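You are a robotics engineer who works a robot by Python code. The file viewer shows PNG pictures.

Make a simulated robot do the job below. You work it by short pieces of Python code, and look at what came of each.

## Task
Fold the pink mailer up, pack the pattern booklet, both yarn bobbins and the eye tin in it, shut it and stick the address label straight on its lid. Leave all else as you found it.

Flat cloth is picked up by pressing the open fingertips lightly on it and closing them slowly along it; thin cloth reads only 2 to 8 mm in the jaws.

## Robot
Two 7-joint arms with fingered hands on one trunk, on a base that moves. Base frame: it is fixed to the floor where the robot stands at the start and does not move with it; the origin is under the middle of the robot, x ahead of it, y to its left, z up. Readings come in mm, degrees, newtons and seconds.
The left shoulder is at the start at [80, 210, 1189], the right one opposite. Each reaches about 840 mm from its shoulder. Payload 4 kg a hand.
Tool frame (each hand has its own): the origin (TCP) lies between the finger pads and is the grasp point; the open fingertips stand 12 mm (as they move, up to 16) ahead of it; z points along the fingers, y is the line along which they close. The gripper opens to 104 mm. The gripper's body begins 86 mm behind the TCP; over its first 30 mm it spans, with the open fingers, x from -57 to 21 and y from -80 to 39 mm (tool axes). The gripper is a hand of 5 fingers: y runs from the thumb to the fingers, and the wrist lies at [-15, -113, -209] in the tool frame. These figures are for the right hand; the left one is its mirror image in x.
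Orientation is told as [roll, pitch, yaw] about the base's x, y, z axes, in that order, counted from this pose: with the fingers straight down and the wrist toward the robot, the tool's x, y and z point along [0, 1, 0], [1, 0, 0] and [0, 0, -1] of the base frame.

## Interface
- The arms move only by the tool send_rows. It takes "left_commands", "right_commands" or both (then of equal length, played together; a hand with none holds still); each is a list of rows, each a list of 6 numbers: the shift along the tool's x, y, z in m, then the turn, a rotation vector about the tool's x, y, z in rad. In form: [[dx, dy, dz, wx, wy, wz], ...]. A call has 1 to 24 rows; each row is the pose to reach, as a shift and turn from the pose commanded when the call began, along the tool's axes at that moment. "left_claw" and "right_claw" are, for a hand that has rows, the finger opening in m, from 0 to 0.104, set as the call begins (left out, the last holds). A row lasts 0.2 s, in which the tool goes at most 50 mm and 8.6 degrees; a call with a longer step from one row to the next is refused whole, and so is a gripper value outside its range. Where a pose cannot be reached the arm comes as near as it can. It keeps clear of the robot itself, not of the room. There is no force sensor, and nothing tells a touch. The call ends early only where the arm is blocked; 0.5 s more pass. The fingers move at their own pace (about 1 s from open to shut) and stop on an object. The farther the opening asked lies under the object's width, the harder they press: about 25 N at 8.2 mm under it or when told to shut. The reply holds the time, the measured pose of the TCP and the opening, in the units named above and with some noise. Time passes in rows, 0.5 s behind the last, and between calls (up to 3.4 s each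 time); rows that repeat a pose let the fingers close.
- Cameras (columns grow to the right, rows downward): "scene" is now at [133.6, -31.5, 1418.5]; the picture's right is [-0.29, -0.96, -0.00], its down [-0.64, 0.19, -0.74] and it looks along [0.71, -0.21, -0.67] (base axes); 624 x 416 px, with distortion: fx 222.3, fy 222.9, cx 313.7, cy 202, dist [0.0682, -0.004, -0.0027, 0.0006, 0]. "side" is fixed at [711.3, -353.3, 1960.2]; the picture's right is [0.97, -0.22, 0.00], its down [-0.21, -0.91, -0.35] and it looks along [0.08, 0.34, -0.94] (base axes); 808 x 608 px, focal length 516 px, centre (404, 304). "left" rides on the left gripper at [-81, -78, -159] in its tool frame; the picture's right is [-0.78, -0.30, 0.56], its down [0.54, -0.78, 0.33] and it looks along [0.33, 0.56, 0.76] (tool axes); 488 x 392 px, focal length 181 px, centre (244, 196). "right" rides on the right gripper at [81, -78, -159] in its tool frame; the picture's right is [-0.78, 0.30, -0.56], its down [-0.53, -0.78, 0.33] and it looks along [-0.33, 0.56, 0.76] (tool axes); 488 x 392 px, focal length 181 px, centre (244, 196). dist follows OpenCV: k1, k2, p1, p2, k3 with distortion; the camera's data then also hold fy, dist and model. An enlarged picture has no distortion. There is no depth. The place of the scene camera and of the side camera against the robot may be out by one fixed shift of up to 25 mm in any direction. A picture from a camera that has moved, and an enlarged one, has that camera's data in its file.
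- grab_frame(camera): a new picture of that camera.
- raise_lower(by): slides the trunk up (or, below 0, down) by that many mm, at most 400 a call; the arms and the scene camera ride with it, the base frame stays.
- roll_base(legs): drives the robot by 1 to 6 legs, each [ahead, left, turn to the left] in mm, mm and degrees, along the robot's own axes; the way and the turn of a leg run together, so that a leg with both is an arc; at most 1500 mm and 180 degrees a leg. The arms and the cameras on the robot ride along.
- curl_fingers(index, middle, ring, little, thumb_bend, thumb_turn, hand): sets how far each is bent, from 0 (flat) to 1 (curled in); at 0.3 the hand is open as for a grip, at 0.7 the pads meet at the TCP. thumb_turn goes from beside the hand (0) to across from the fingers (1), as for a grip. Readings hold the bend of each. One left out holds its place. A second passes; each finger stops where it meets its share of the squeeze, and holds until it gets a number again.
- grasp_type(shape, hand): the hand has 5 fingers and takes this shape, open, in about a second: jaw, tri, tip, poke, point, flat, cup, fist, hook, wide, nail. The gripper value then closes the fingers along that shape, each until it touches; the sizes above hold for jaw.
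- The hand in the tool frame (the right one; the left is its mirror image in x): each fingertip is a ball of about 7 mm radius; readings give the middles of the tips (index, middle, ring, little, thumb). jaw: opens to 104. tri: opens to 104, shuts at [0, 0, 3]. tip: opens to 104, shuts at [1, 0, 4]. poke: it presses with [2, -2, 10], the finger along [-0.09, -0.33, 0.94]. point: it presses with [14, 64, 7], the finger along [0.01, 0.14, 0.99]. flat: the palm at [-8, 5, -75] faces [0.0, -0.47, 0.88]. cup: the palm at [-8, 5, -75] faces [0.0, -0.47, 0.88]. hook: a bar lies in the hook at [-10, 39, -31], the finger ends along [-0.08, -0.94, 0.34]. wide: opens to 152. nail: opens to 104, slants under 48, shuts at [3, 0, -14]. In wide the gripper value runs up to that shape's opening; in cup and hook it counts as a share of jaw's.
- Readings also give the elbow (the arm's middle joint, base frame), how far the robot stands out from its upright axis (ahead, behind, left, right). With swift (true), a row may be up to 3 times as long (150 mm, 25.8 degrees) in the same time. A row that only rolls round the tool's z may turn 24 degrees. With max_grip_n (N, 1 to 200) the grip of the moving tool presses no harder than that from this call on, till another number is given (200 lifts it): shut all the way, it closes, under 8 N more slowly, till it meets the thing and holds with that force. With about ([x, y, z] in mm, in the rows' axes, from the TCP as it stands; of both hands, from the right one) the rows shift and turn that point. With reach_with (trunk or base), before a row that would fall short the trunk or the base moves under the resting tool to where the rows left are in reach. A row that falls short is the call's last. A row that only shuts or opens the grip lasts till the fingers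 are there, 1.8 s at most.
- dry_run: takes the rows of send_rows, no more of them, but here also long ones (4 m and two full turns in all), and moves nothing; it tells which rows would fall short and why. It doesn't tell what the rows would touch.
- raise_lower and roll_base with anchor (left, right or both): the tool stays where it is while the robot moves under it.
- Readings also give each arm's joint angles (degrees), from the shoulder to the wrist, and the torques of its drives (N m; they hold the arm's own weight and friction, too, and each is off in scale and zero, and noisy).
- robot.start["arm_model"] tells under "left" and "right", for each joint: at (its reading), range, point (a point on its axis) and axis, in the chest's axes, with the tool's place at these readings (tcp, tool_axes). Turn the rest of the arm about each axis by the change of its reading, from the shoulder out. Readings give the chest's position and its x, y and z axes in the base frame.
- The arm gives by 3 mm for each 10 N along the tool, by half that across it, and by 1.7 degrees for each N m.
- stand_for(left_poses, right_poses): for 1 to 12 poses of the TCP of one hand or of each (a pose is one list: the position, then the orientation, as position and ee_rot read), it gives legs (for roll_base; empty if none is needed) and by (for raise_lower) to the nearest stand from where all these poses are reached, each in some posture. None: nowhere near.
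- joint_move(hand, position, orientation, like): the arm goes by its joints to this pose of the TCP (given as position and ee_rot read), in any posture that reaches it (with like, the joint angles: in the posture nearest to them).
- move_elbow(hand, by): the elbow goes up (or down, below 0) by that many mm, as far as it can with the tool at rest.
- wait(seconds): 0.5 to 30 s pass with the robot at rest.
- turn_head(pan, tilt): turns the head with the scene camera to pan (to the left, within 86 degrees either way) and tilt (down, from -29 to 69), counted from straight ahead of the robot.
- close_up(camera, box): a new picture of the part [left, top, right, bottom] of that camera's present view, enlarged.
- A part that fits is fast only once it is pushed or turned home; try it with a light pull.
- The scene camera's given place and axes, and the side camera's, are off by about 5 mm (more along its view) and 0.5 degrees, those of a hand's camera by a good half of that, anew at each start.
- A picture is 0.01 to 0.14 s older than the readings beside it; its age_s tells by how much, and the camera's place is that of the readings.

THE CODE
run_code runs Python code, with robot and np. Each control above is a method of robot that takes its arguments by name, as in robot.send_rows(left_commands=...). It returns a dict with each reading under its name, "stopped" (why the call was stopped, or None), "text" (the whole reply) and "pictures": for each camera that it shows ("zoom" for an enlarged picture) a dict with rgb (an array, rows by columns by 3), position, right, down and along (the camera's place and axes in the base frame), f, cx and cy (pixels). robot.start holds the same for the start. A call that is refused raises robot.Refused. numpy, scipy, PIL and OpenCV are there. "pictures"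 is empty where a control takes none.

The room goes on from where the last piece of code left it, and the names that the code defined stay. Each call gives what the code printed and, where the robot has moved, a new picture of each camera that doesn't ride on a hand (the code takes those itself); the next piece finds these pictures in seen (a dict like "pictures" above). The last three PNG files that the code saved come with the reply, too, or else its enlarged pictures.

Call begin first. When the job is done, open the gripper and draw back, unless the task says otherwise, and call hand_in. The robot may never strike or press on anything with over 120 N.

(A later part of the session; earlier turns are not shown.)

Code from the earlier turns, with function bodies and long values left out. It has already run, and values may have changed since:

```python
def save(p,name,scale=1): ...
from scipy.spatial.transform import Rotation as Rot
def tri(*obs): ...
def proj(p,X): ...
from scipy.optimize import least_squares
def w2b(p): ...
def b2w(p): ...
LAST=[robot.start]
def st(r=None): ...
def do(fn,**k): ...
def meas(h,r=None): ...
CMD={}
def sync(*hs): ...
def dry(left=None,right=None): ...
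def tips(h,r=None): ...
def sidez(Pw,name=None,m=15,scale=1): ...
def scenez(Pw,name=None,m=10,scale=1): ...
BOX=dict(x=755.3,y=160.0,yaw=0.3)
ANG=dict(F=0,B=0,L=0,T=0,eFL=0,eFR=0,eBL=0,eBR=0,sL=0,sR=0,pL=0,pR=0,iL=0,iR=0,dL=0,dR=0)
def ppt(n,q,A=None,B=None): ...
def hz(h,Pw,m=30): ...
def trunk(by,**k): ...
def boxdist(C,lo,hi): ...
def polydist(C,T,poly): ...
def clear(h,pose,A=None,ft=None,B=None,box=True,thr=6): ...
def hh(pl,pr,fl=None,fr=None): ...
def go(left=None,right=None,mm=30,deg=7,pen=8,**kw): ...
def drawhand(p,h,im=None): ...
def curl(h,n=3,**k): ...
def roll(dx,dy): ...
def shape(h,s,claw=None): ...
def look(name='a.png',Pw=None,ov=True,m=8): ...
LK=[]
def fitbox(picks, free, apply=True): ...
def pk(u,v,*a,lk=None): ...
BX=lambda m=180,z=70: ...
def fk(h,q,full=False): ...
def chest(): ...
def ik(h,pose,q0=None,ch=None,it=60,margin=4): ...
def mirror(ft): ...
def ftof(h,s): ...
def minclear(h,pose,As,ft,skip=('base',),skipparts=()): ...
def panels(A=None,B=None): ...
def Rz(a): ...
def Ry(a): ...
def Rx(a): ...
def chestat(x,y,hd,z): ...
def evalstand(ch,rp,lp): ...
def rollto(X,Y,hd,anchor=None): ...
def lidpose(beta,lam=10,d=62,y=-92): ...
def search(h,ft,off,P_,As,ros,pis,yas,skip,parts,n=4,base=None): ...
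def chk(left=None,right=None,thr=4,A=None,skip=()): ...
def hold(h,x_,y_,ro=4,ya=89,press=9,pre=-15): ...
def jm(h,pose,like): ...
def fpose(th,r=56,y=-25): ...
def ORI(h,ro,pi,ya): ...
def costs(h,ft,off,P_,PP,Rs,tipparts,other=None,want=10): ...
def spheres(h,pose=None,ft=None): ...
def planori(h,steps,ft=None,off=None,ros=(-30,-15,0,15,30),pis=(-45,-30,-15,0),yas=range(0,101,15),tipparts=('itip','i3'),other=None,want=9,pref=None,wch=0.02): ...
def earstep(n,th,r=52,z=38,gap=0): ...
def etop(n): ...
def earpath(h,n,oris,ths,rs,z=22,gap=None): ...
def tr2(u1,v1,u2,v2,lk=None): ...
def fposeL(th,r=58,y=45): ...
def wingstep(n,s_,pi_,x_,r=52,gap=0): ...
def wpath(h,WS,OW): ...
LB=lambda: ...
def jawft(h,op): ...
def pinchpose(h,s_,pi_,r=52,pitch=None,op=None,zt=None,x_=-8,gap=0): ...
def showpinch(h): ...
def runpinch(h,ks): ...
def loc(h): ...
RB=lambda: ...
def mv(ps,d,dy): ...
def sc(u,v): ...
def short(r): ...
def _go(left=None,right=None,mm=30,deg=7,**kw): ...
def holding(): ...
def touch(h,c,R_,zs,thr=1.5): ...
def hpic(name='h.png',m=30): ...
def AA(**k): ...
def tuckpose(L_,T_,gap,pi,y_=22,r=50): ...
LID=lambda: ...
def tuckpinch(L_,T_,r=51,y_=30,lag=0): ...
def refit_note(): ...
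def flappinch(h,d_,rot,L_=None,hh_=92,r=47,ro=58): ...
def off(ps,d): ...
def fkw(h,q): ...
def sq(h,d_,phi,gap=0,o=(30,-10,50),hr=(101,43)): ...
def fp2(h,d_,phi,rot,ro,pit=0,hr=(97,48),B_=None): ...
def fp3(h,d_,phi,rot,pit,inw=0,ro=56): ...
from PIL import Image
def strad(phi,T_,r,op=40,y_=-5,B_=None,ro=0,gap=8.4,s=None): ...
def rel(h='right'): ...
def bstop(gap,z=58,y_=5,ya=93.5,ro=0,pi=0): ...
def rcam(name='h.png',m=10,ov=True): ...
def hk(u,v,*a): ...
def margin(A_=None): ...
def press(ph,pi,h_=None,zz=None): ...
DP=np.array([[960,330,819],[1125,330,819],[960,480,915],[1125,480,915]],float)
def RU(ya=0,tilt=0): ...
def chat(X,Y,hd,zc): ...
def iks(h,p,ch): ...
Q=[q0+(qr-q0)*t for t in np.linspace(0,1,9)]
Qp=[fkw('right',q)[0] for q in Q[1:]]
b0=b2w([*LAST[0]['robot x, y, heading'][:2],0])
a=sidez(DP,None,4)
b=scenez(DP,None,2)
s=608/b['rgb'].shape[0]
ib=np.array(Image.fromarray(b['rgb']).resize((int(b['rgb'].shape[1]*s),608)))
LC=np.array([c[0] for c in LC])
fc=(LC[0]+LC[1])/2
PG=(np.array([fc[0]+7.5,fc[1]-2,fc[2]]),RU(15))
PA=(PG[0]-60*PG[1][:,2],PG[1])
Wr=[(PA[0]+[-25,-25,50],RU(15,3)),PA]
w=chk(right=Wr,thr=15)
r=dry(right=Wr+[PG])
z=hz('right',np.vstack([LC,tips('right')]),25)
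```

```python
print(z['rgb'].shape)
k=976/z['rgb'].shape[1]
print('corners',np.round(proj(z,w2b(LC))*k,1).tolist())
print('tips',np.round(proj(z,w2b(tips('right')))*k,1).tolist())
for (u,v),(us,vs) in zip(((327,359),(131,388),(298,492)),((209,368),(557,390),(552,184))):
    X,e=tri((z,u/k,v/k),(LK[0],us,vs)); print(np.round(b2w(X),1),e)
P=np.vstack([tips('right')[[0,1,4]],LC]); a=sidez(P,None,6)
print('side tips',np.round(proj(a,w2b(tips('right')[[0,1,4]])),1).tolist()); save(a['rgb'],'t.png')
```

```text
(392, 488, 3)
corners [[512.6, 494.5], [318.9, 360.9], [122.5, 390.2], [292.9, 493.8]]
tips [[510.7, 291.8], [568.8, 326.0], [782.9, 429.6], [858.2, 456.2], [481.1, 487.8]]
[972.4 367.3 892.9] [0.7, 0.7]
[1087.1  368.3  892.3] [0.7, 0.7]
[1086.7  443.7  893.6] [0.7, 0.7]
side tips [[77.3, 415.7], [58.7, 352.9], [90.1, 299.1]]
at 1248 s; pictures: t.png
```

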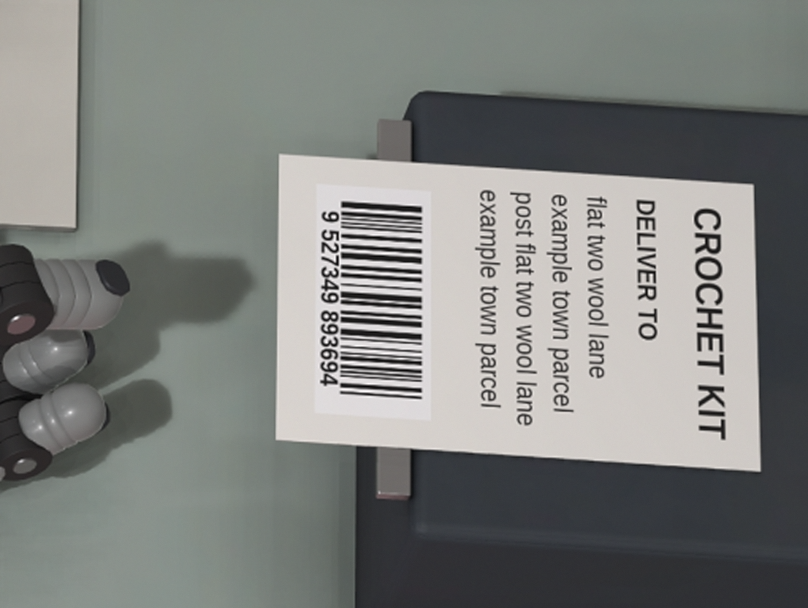

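```python
PG=(np.array([980.0,402.5,894.0]),RU(15))
go(right=[off(PG,20)],mm=10,right_claw=0.022)
go(right=[PG],mm=4)
print(np.round(tips('right')[[0,1,4]],1))
z=hz('right',np.vstack([LC,tips('right')[[0,1,4]]]),15); save(np.array(Image.fromarray(z['rgb']).resize((976,784),Image.LANCZOS)),'h.png')
a=sidez(np.vstack([LC,[[930,400,894]]]),'t.png',6)
```

```text
right at [958.4 398.6 894.6] rpy [  39.    89.8 -125.9] dev [-2.3  1.3  0.6] [-0.2  0.1  0.1] grip 21.5 q [   8   40  -53   50  -18  -49 -110]
right at [978.6 401.5 894.8] rpy [  41.8   89.8 -123.2] dev [-1.4 -1.   0.8] [-0.2  0.1  0. ] grip 21.5 q [   6   43  -52   44  -17  -45 -110]
[[984.5 393.6 877.1]
 [979.6 411.5 877. ]
 [981.2 402.7 914. ]]
at 1251 s; pictures: scene, side, h.png, t.png
```

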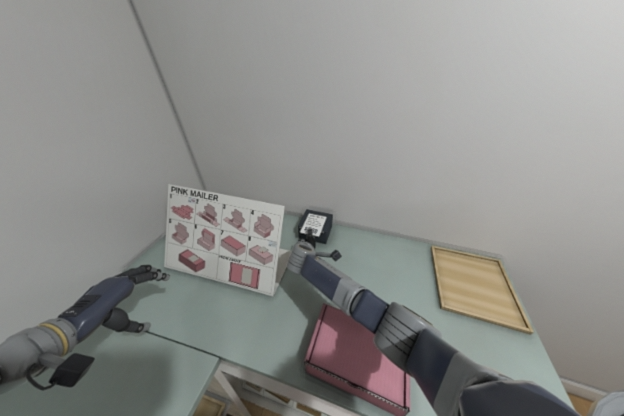

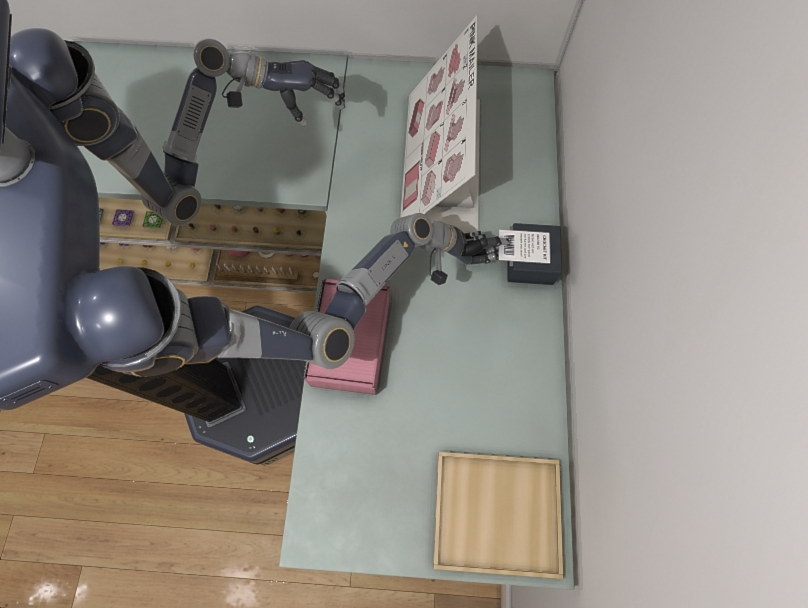

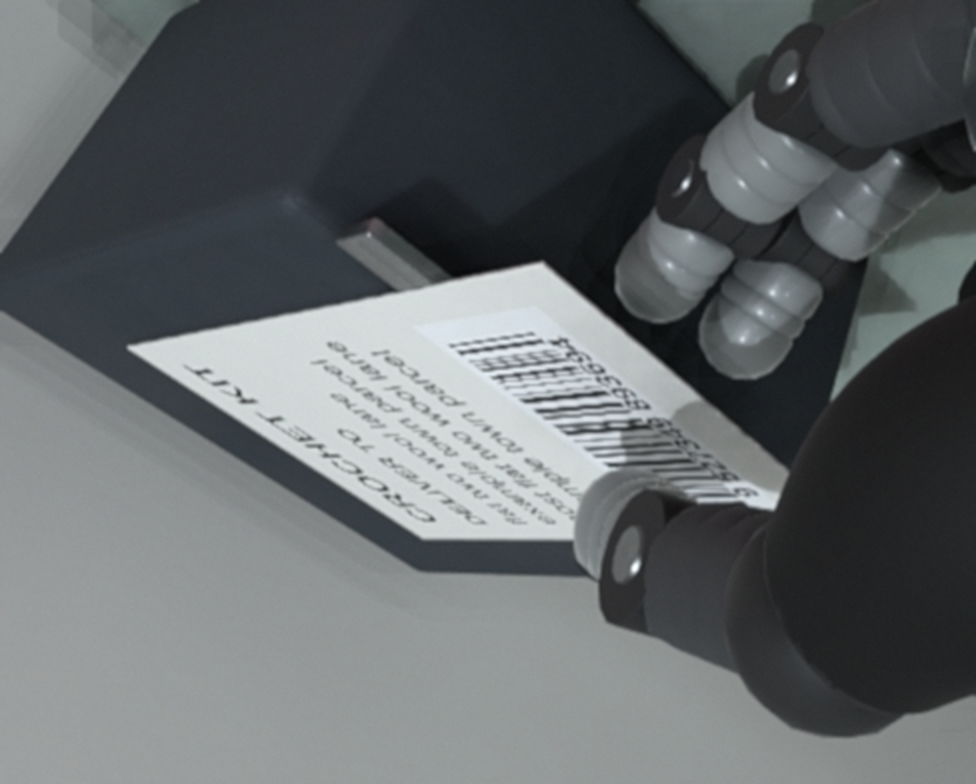

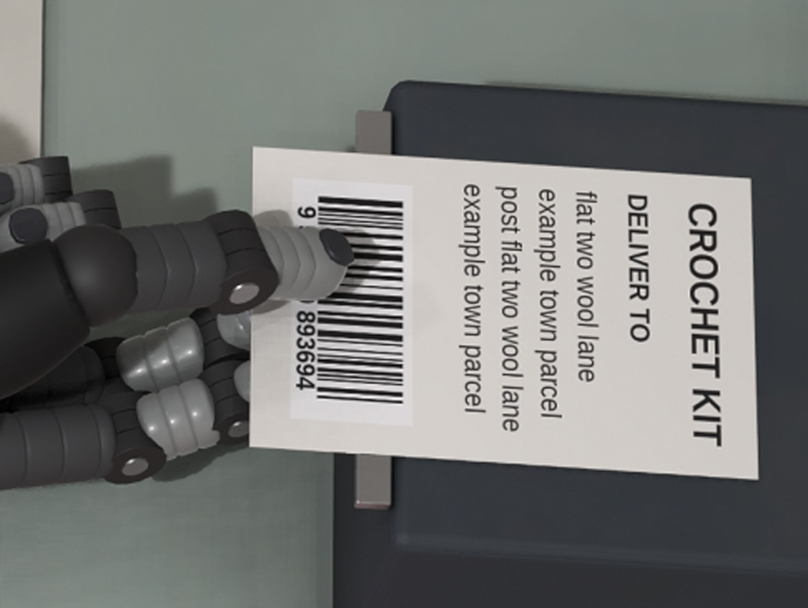

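```python
go(right=(PG[0]+[1.8,0.8,-1.0],PG[1]),mm=2,right_claw=0.01)
r=go(right=[CMD['right']]*7,right_claw=0.0,max_grip_n=10)
print(r['right_fingertips'],r['right_bend']); print(np.round(tips('right')[[0,1,4]],1))
z=hz('right',np.vstack([LC,tips('right')[[0,1,4]]]),15); save(np.array(Image.fromarray(z['rgb']).resize((976,784),Image.LANCZOS)),'h.png')
a=sidez(np.vstack([LC,[[930,400,894]]]),'t.png',6)
```

```text
right at [980.6 404.2 893.2] rpy [  38.6   89.6 -126.4] dev [-1.2  0.9  0.2] [-0.3  0.2 -0. ] grip 9.9 q [   6   44  -52   43  -17  -45 -110]
right at [981.1 404.1 893.4] rpy [  40.4   89.7 -124.4] dev [-0.7  0.8  0.4] [-0.2  0.2  0.2] grip 2.9 q [   6   44  -52   43  -16  -45 -110]
[[7.7, 2.8, 3.1], [-9.0, 2.6, 1.8], [-24.6, -5.9, -62.9], [-35.7, -8.4, -68.7], [0.0, -8.1, 2.1]] [0.71, 0.71, 1.0, 1.0, 0.68, 1.0]
[[986.1 397.5 890.6]
 [980.5 413.3 890.8]
 [983.2 404.7 901.5]]
at 1254 s; pictures: scene, side, h.png, t.png
```

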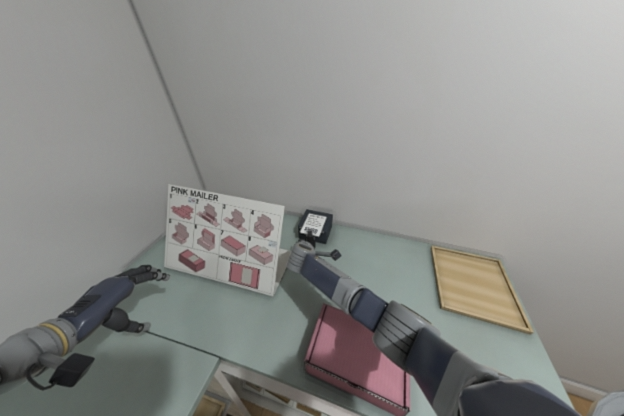

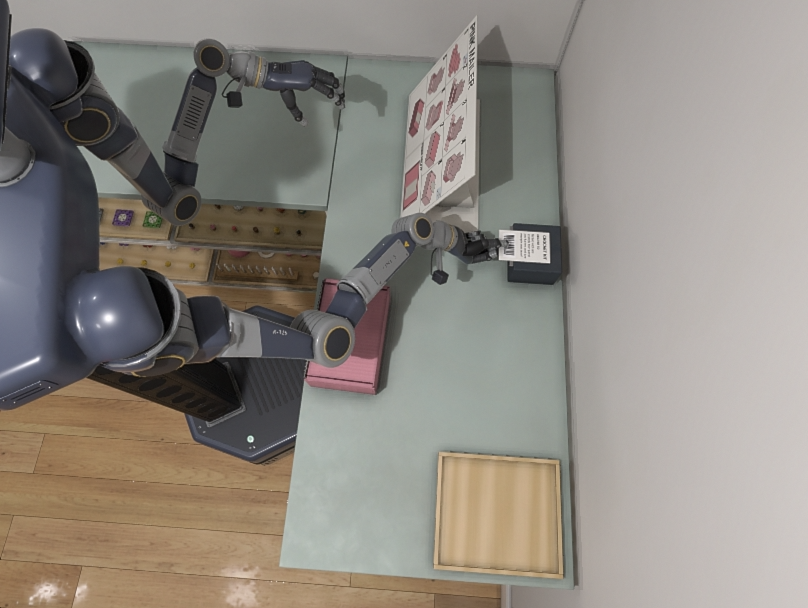

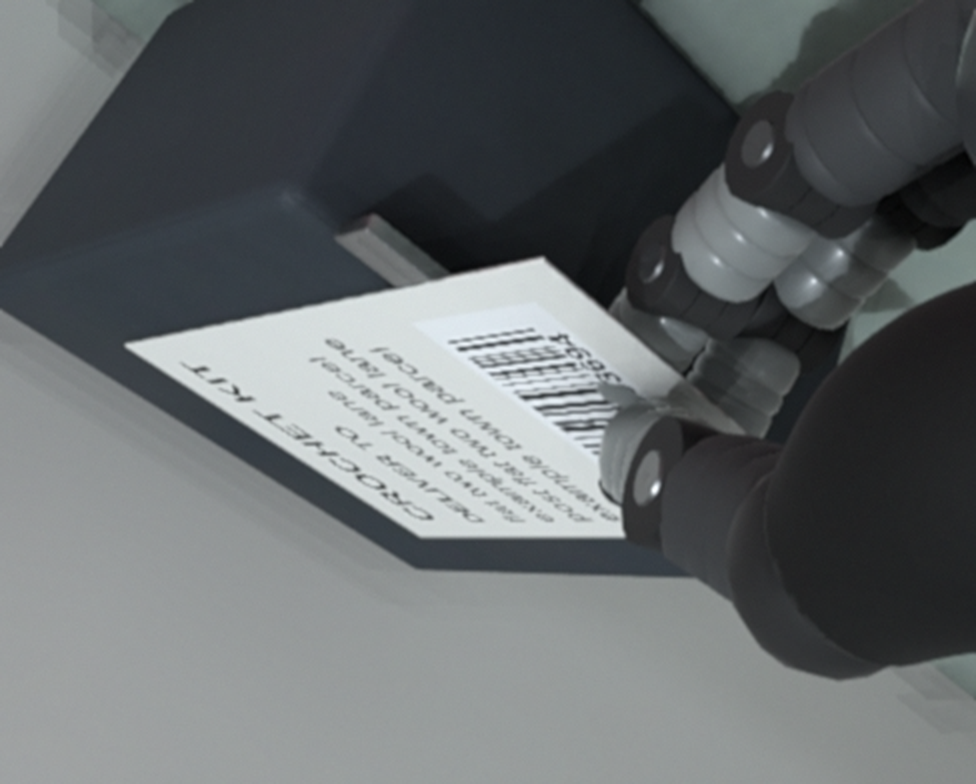

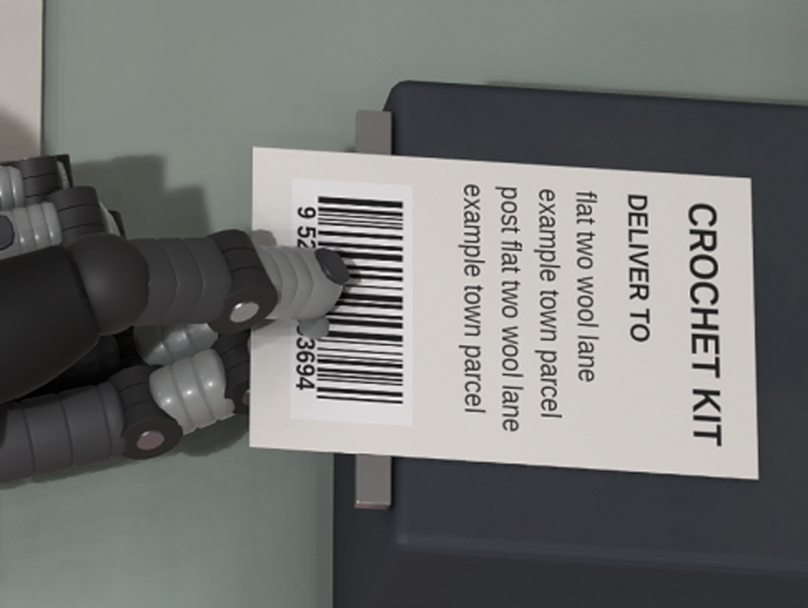

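```python
p0=CMD['right']
r=go(right=[(p0[0]+[-5,0,1.5],p0[1]),(p0[0]+[-15,0,4],p0[1])],mm=2)
print(r['right_fingertips'],r['right_joint torques'])
z=hz('right',np.vstack([LC,tips('right')[[0,1,4]]]),15); save(np.array(Image.fromarray(z['rgb']).resize((976,784),Image.LANCZOS)),'h.png')
a=sidez(np.vstack([LC,[[930,400,894]]]),'t.png',6)
```

```text
right at [964.4 403.4 897.4] rpy [  39.8   89.7 -125.2] dev [-2.4  0.1  0.4] [-0.2  0.2  0. ] grip 2.4 q [   7   42  -53   48  -18  -48 -110]
[[8.0, 4.2, 2.4], [-10.0, 2.7, 2.3], [-25.4, -4.5, -65.8], [-37.0, -5.1, -71.3], [0.0, -7.0, 2.1]] [-0.18, 17.14, 2.26, 4.88, -1.03, 0.22, 0.04]
at 1256 s; pictures: scene, side, h.png, t.png
```

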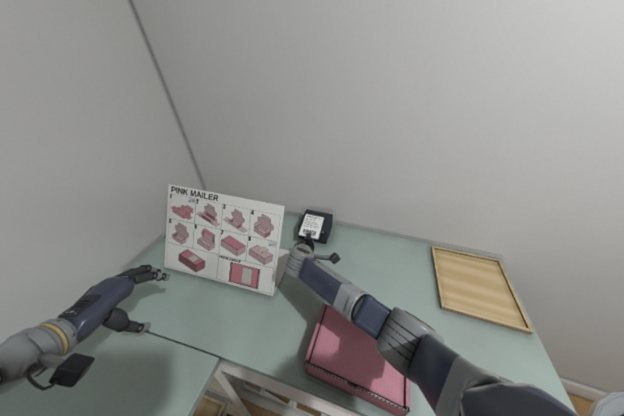

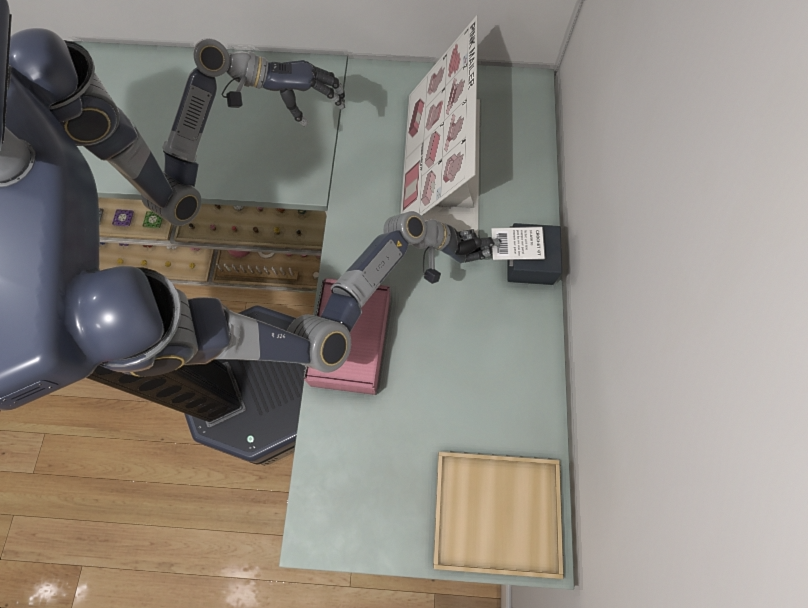

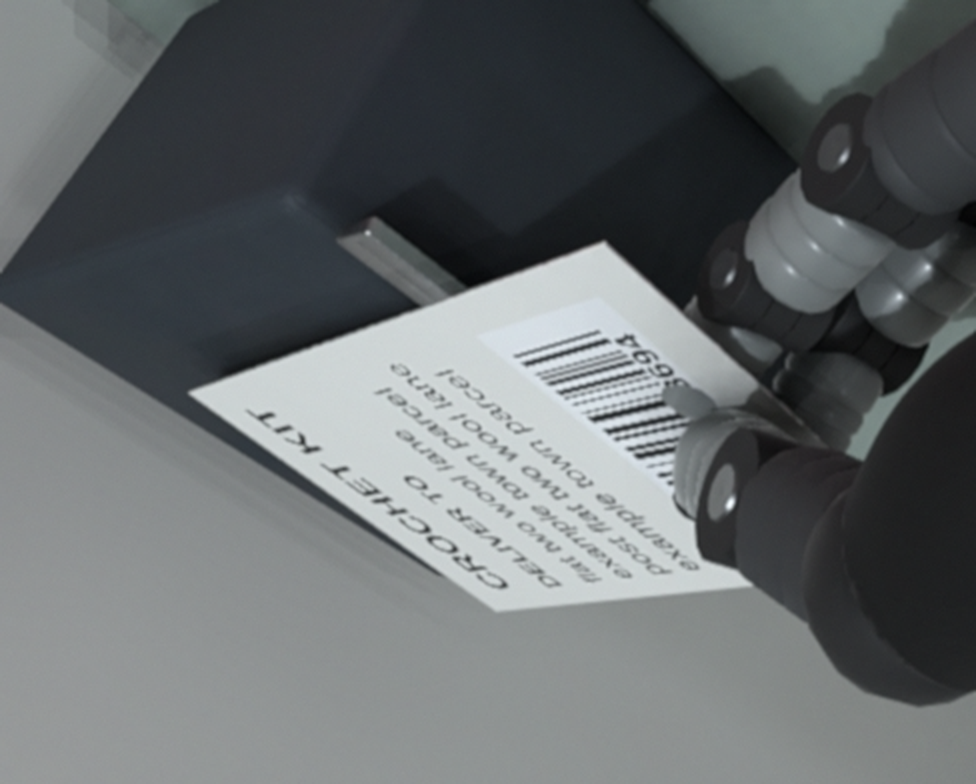

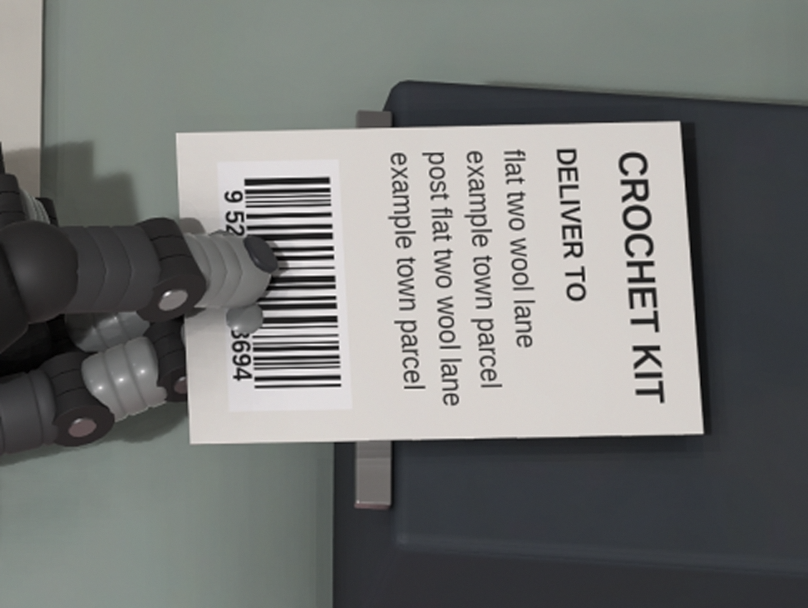

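```python
p0=CMD['right']
Wr=[(p0[0]+[-15,-8,25],p0[1]),(p0[0]+[-70,-50,85],RU(18,3)),(np.array([810,275,1005.]),RU(22,6))]
w=chk(right=Wr,thr=12); r=dry(right=Wr)
if 'every row' in r['text']: r=go(right=Wr,mm=12,deg=3)
print(r['right_fingertips'],b2w(LAST[0]['right_elbow']))
def labelpts(pose=None):
    p,R=pose or meas('right'); return p+LT@R.T
LT=(LC-PG[0]-[1,1,-0.5])@PG[1]
P=labelpts()
zr=hz('right',P,25); a=sidez(P,None,8)
ih=np.array(Image.fromarray(zr['rgb']).resize((757,608),Image.LANCZOS)); save(np.hstack([a['rgb'][:608],ih]),'t.png'); LK[:]=[a,zr,608/392,a['rgb'].shape[1]]
```

```text
chk {} hands ('itip', 'wrist', 252.1)
every row is in reach
right fingertips at the last pose, as now bent (base frame): [[857.0, 19.0, 1001.0], [854.0, 37.0, 1002.0], [786.0, 46.0, 1017.0], [780.0, 57.0, 1017.0], [855.0, 27.0, 1012.0]]
right at [ 807.2  274.7 1004.7] rpy [  -1.5   83.8 -159.4] dev [-2.8 -0.3 -0.3] [0.1 0.2 0.1] grip 1.3 q [  42    4  -59  114  -16  -74 -155]
[[9.4, 3.8, 3.8], [-10.0, 2.7, 2.3], [-24.5, -3.4, -66.0], [-37.0, -5.1, -71.3], [-2.1, -7.0, 1.6]] [447.31  19.95 993.3 ]
at 1261 s; pictures: scene, side, t.png
```

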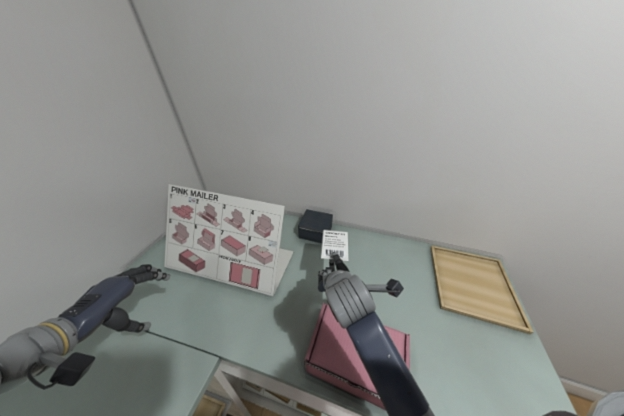

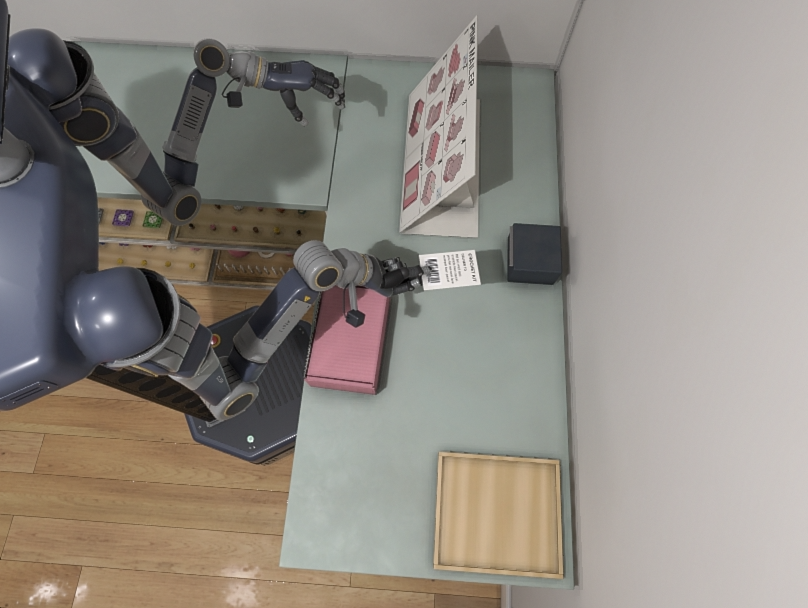

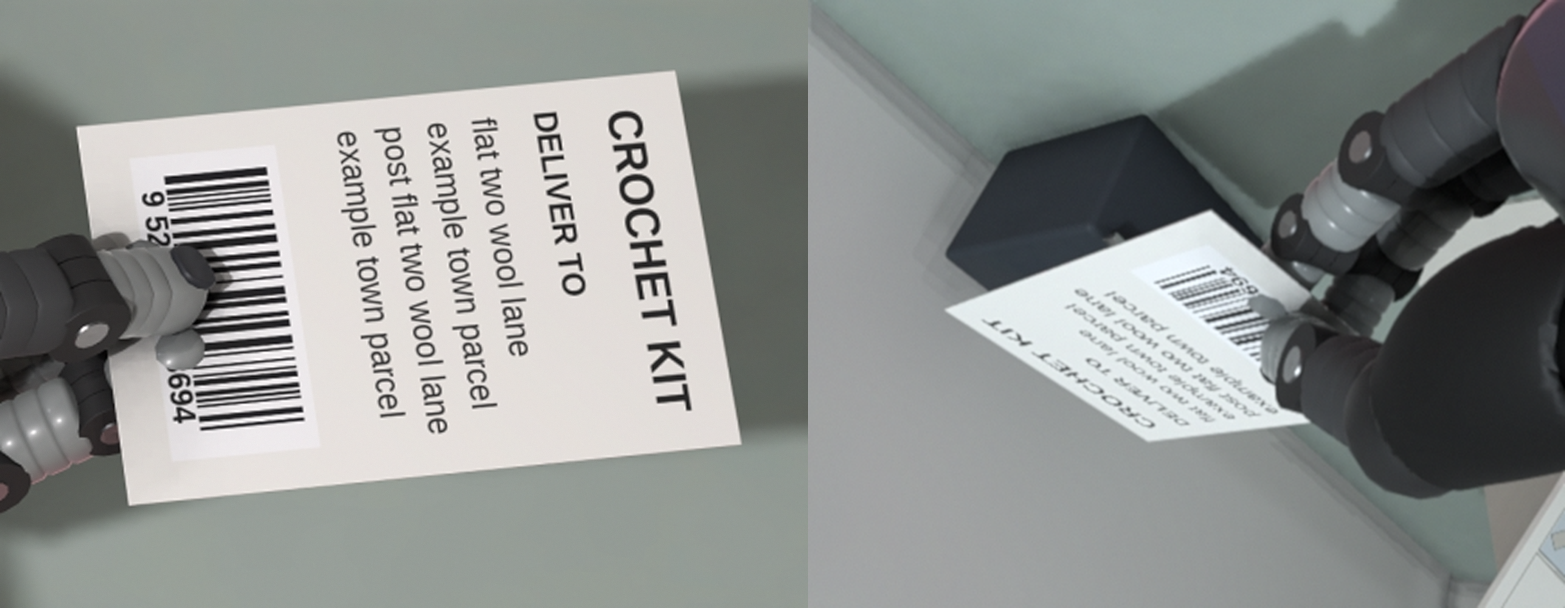

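```python
rollto(125,160,0); do('turn_head',pan=0,tilt=48); sync('left'); sync('right'); st()
print(LAST[0]['right_fingertips'])
P=labelpts()
zr=hz('right',P,25); a=sidez(P,None,8); b=scenez(P,None,6)
ih=np.array(Image.fromarray(zr['rgb']).resize((757,608),Image.LANCZOS)); save(np.hstack([a['rgb'][:608],ih]),'t.png'); LK1=[a,zr,608/392,a['rgb'].shape[1]]
save(b['rgb'],'s.png')
look('a1.png',ov=False)
```

```text
base [127.53 157.15   0.  ] 0.5 None [array([-1. , -0.4, -1. ]), array([-4.2,  0.4, -1.2])]
left W [ 601.5  396.1 1038.8] rot [-10.1, -24.8, -31.6] grip 83.2 q [9.1, 8.9, 20.8, 115.9, 44.3, -81.3, -33.6]
right W [ 643.   -30.8 1005. ] rot [-1.8, 83.7, 153.4] grip 1.3 q [42.3, 4.3, -58.6, 114.2, -15.5, -73.6, -155.4]
base [167.8, 113.1, -16.5] W [127.4  157.22] chest z 1290.0 stopped None t 1263.7
[[9.4, 3.8, 3.8], [-10.0, 2.7, 2.3], [-24.5, -3.4, -66.0], [-37.0, -5.1, -71.3], [-2.1, -7.0, 1.6]]
at 1264 s; pictures: scene, side, t.png, s.png, a1.png
```

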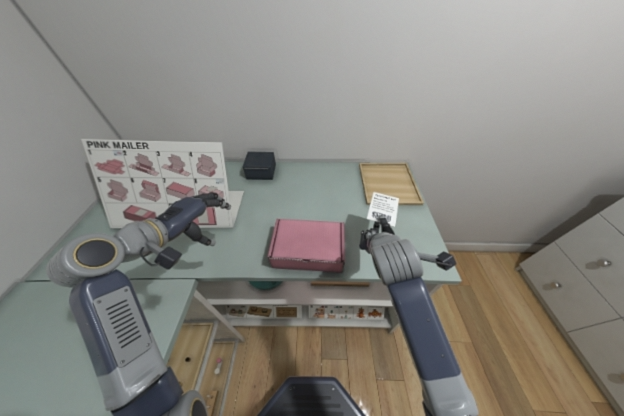

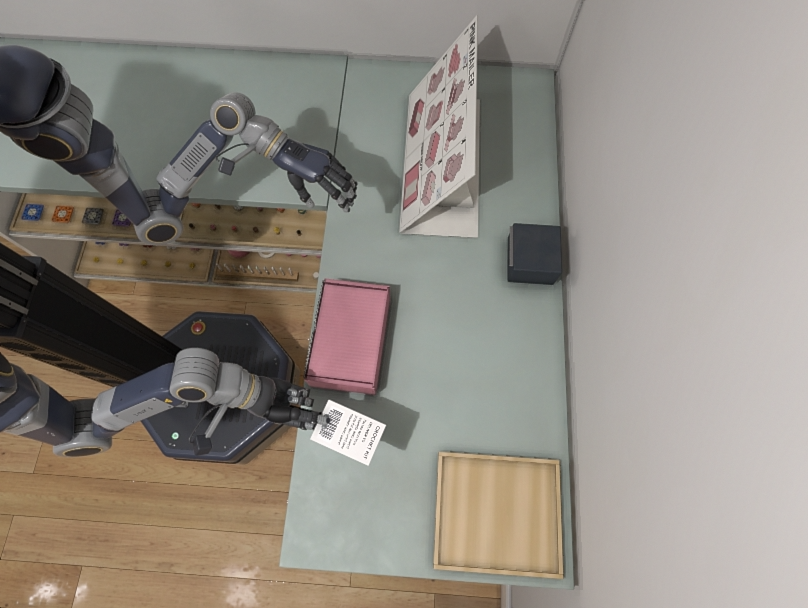

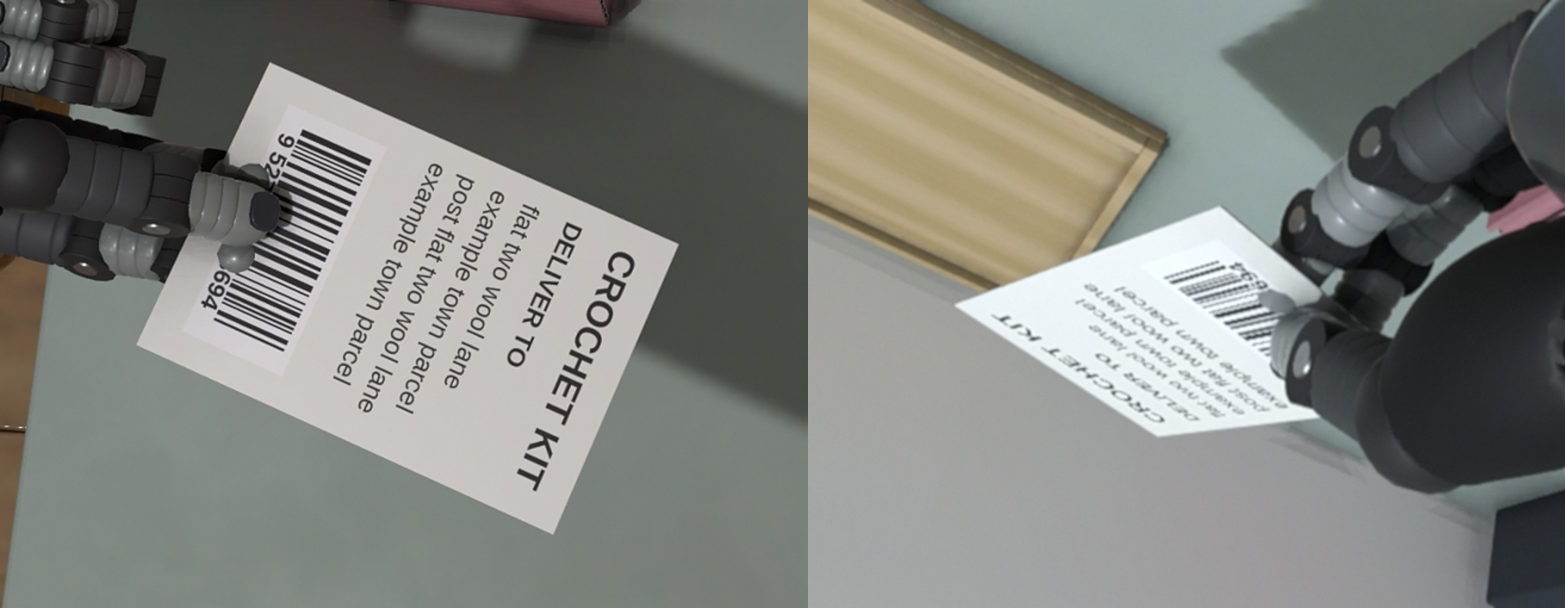

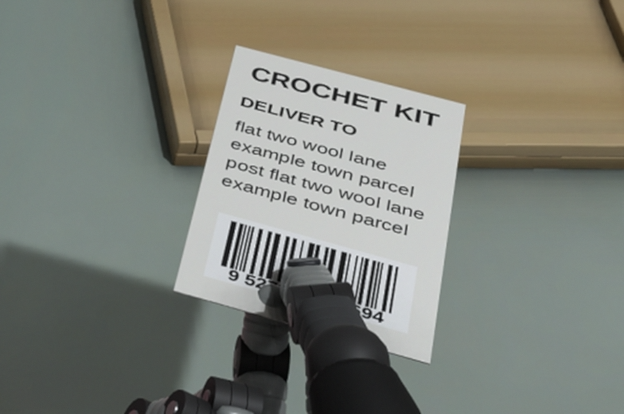

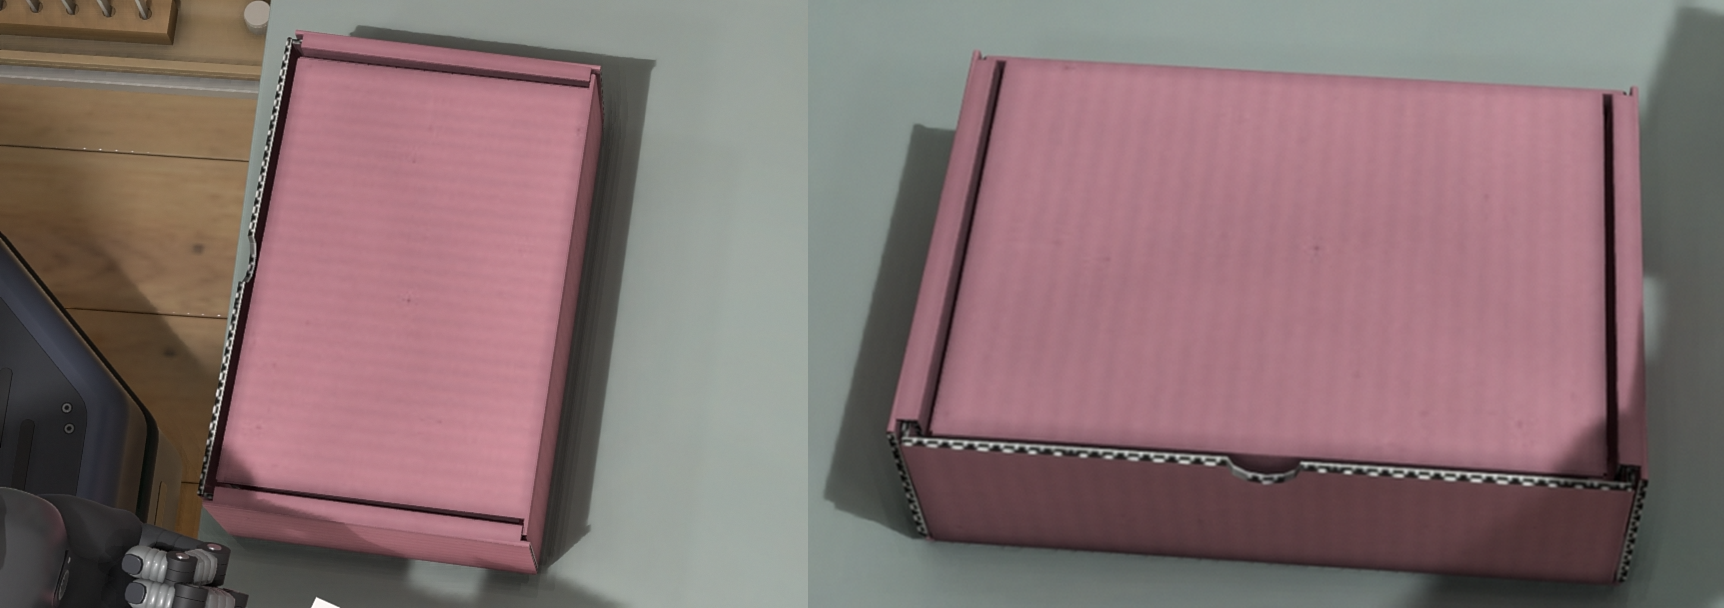

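```python
LW,LH=76.5,114.0
LAB=np.array([[-LH/2,LW/2,0],[-LH/2,-LW/2,0],[LH/2,-LW/2,0],[LH/2,LW/2,0]])
def fitlab(picks,x0):
    def res(x):
        P=x[:3]+LAB@Rot.from_rotvec(x[3:]).as_matrix().T; r=[]
        for p,uv,i in picks:
            u=proj(p,w2b(P[i:i+1]))[0]; s=np.linalg.norm(w2b(P[i])-p['position'])/p['f']; r+=list((u-uv)*s)
        return np.array(r)
    s=least_squares(res,x0); R=Rot.from_rotvec(s.x[3:]).as_matrix()
    print('label centre',np.round(s.x[:3],1),'rpy',np.round(Rot.from_matrix(R).as_euler('xyz',degrees=True),1),'res',np.round(s.fun,1)); return s.x[:3],R
picks=[(a,np.array(uv,float),i) for i,uv in enumerate(((270,63),(137,344),(553,534),(679,244)))]+[(b,np.array(uv,float),i) for i,uv in enumerate(((174,290),(430,363),(465,103),(236,46)))]
ph=[pk(1220,207,1,lk=LK1),pk(955,304,2,lk=LK1),pk(1158,436,3,lk=LK1)]
lp,lR=fitlab(picks,[690,-50,1000,0,0,-0.3]); lp,lR=fitlab(picks+ph,[690,-50,1000,0,0,-0.3])
p,R=meas('right'); LREL=(R.T@(lp-p),R.T@lR); print(np.round(LREL[0],1)); print('tips in label',np.round((tips('right')-lp)@lR,1))
LD=[tr2(297,57,930,434),tr2(217,483,1607,474),tr2(524,519,1603,95),tr2(589,87,1006,61)]; print(LD)
LD=np.array([c[0] for c in LD]); print(LD.mean(0),[np.degrees(np.arctan2(*(LD[j]-LD[i])[1::-1])) for i,j in((0,3),(1,2),(1,0),(2,3))])
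print([np.round(ppt('L',(h_,y_,-1.5)),1) for h_,y_ in((141,102.5),(141,-102.5),(0,-102.5),(0,102.5))])
```

```text
label centre [ 687.9  -46.3 1005.2] rpy [  1.    1.8 -18.9] res [-0.3 -0.  -0.8  1.1  0.   0.9  0.   0.1 -1.2 -0.2 -0.3 -0.2  0.2  0.2 -0.9 -0.4]
label centre [ 687.7  -45.6 1004.8] rpy [  1.3   2.5 -18.7] res [-0.7 -0.8 -0.8  0.5  0.2 -0.  -0.1 -0.9 -1.7 -0.2 -0.8 -0.2 -1.3  1.2 -2.1  0.4 -1.7 -0.6 -3.4 -0.8 -1.6  0.1]
[ 8.6 -4.9 46.1]
tips in label [[ -41.8   -9.    -5.7]
 [ -46.9    9.8   -5. ]
 [-116.2   11.5    5.5]
 [-123.6   22.8    7.2]
 [ -45.4    2.3    4.9]]
[(array([587.9, 279.6, 889.1]), [0.4, 0.4]), (array([578. ,  73.7, 889.1]), [0.4, 0.4]), (array([716.2,  66.8, 894.3]), [0.3, 0.3]), (array([727.6, 272.6, 894.5]), [0.4, 0.4])]
[652.43 173.18 891.75] [np.float64(-2.8685418679497325), np.float64(-2.8582696904075675), np.float64(87.24724764957261), np.float64(86.82942158028355)]
[array([590. , 277.5, 891.6]), array([579.3,  72.8, 891.6]), array([720. ,  65.4, 895.3]), array([730.8, 270.1, 895.3])]
at 1264 s; pictures: none, as the robot has not moved
```

```python
BOX.update(x=654.3,y=172.8,yaw=-2.9); ANG.update(B=92,L=89.9,T=90)
lidc=np.array([653.2,173.0,893.6]); lidR=Rz(-2.9)@Ry(-2.0)
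print(ppt('L',(69.5,0,-1.5)))
def labpose(al,up=0,dx=0):
    Rl=lidR@Ry(al); far=lidc+lidR@np.array([LH/2+dx,0,0.3])+[0,0,up]
    return far-Rl@np.array([LH/2,0,0]),Rl
def handfor(l):
    R=l[1]@LREL[1].T; return (l[0]-R@LREL[0],R)
for al in(12,14,16,18,20,22):
    ps=handfor(labpose(al)); q,e,an,el=ik('right',ps)
    print(al,np.round(ps[0]),clear('right',ps,thr=12),np.round(q),round(e,1))
shape('left','tip'); r=go(left=[CMD['left']]*5,left_claw=0.036,quiet=True); FTL=np.array(r['left_fingertips']); print(FTL)
```

```text
[654.06 172.81 892.95]
12 [607. 175. 912.] [('F', 'm2', -1.3), ('L', 'm2', 4.4), ('T', 'm2', 4.6)] [  17.   21.  -76.   94.  -11.  -75. -125.] 0.2
14 [608. 175. 916.] [('F', 'm2', 3.3), ('L', 'm2', 8.7), ('T', 'm2', 8.9)] [  16.   22.  -74.   95.   -8.  -77. -126.] 0.1
16 [609. 175. 919.] [('F', 'm2', 7.9)] [  14.   23.  -72.   95.   -5.  -79. -127.] 0.0
18 [610. 175. 923.] [] [  13.   25.  -69.   95.   -2.  -81. -128.] 0.0
20 [611. 175. 926.] [] [  11.   26.  -66.   95.    1.  -83. -129.] 0.0
22 [612. 175. 930.] [] [   9.   27.  -64.   95.    4.  -85. -130.] 0.0
left [[0.1, 57.7, 1.9], [8.2, -4.2, -46.7], [25.4, -6.7, -53.8], [35.9, -8.4, -61.1], [0.8, -59.0, 0.8]] [0.3, 0.93, 0.95, 0.96, 0.34, 0.97]
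[[  1.   25.3   3.8]
 [  8.2  -4.2 -46.7]
 [ 25.4  -6.7 -53.8]
 [ 35.9  -8.4 -61.1]
 [  0.  -26.3   3. ]]
at 1269 s; pictures: scene, side
```

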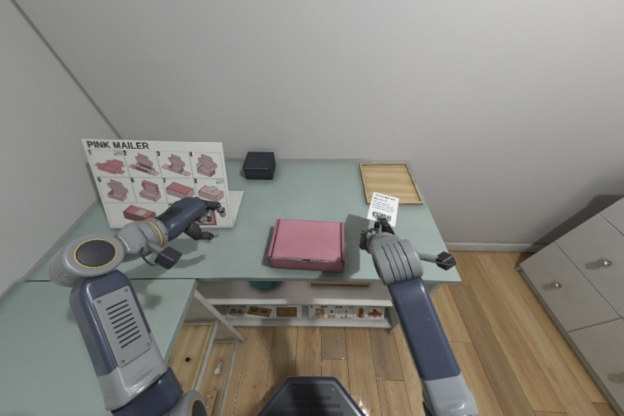

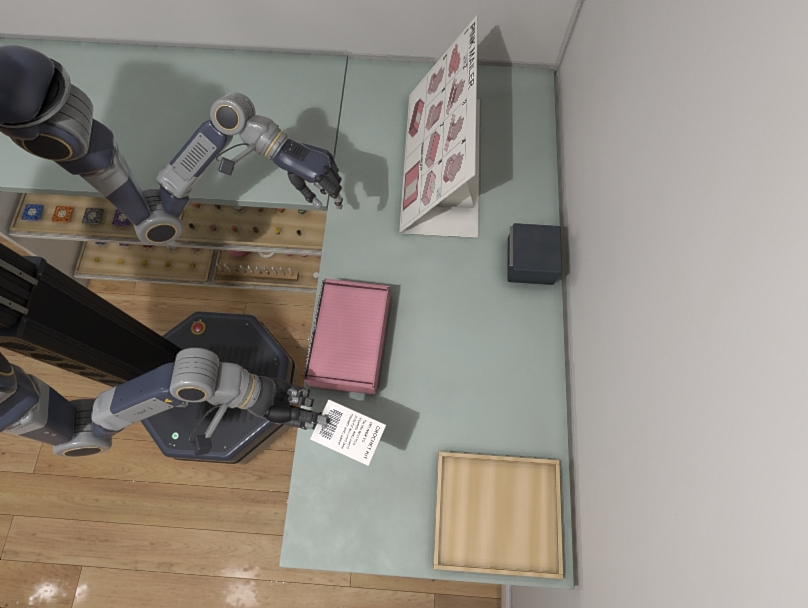

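```python
AL=16
def pinpose(l,d=10,gap=0,ya=90,ro=-6):
    R_=lidR@ORI('left',ro,0,ya); m=(FTL[0]+FTL[4])/2
    R_=Rot.from_rotvec(R_[:,0]*0).as_matrix()@R_
    c=l[0]+l[1]@np.array([LH/2-d,0,7.0])+[0,0,gap]
    return (c-R_@m,R_)
PL=pinpose(labpose(AL)); PRt=handfor(labpose(AL))
for zc in(1290,1245):
    ch=(chest()[0]*[1,1,0]+[0,0,zc],chest()[1])
    print(zc,[(np.round(o_[0]),round(o_[1],1),np.round(o_[3])) for o_ in(ik('left',PL,[-7,55,-4,40,40,-83,-81],ch),ik('right',PRt,None,ch))])
print(hh(PL,PRt),clear('left',PL,thr=15),np.round(PL[0]+FTL@PL[1].T,1))
trunk(-40)
Wr=[handfor(labpose(10,up=75)),handfor(labpose(AL,up=12))]
Wr=[(np.array([620,80,985.]),Rot.from_rotvec(0.6*Rot.from_matrix(Wr[0][1]@CMD['right'][1].T).as_rotvec()).as_matrix()@CMD['right'][1])]+Wr
w=chk(right=Wr,thr=10); r=dry(right=Wr)
if 'every row' in r['text'] and not w: r=go(right=Wr,mm=12,deg=3)
print(r['right_fingertips'])
def labnow():
    p,R=meas('right'); return p+R@LREL[0],R@LREL[1]
def drawlab(name,l=None):
    l=l or labnow(); P=l[0]+LAB@l[1].T; Q=np.vstack([P,lidc+np.array([[-72,105,0],[-72,-105,0],[72,-105,0],[72,105,0]])@lidR.T])
    a=sidez(Q,None,4); b=scenez(Q,None,2); s=a['rgb'].shape[0]/b['rgb'].shape[0]
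    ib=np.array(Image.fromarray(b['rgb']).resize((int(b['rgb'].shape[1]*s),a['rgb'].shape[0]),Image.LANCZOS))
    save(np.hstack([a['rgb'],ib]),name); LK[:]=[a,b,s,a['rgb'].shape[1]]
    print('pred side',np.round(proj(a,w2b(P))).tolist(),'scene',np.round(proj(b,w2b(P))*s+[a['rgb'].shape[1],0]).tolist())
drawlab('a1.png')
l=labnow(); zr=hz('right',l[0]+LAB@l[1].T,25); save(np.array(Image.fromarray(zr['rgb']).resize((976,784),Image.LANCZOS)),'h.png')
```

```text
1290 [(array([ -8.,  46.,  -6.,  50.,  40., -83., -84.]), np.float64(0.0), array([ 403.,  347., 1068.])), (array([  14.,   23.,  -72.,   95.,   -5.,  -79., -127.]), np.float64(0.0), array([ 311.,  -95., 1013.]))]
1245 [(array([ -8.,  48.,  -6.,  55.,  40., -89., -80.]), np.float64(0.0), array([ 412.,  347., 1031.])), (array([  10.,   27.,  -66.,  100.,   -2.,  -87., -128.]), np.float64(0.0), array([329., -89., 974.]))]
('i1', 'ttip', 70.4) [('L', 'itip', 3.6)] [[701.3 144.7 904.8]
 [702.9 174.2 955.8]
 [719.1 175.9 965.2]
 [728.5 177.1 973.9]
 [702.8 196.3 905.4]]
chest [166.9, 115.1, 1250.4] None [array([-0.2, -0.2, -1.3]), array([-0.8,  0.5, -0.4])]
chk {} hands ('cam', 'wrist', 146.4)
every row is in reach
right fingertips at the last pose, as now bent (base frame): [[634.0, -19.0, 926.0], [636.0, -2.0, 927.0], [576.0, 23.0, 955.0], [574.0, 36.0, 958.0], [637.0, -11.0, 937.0]]
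right at [608.  175.  930.8] rpy [  -3.1   72.4 -175.1] dev [-0.8  0.1 -0.4] [-0.1 -0.2 -0.2] grip 0.2 q [   6   26  -61  101   -4  -89 -130]
[[7.9, 3.9, 4.0], [-7.8, 3.7, 2.1], [-24.5, -3.4, -66.0], [-37.0, -5.1, -71.3], [-1.2, -7.0, 1.9]]
pred side [[274.0, 148.0], [236.0, 343.0], [540.0, 400.0], [570.0, 207.0]] scene [[1103.0, 376.0], [1433.0, 395.0], [1454.0, 96.0], [1168.0, 81.0]]
at 1275 s; pictures: scene, side, a1.png, h.png
```

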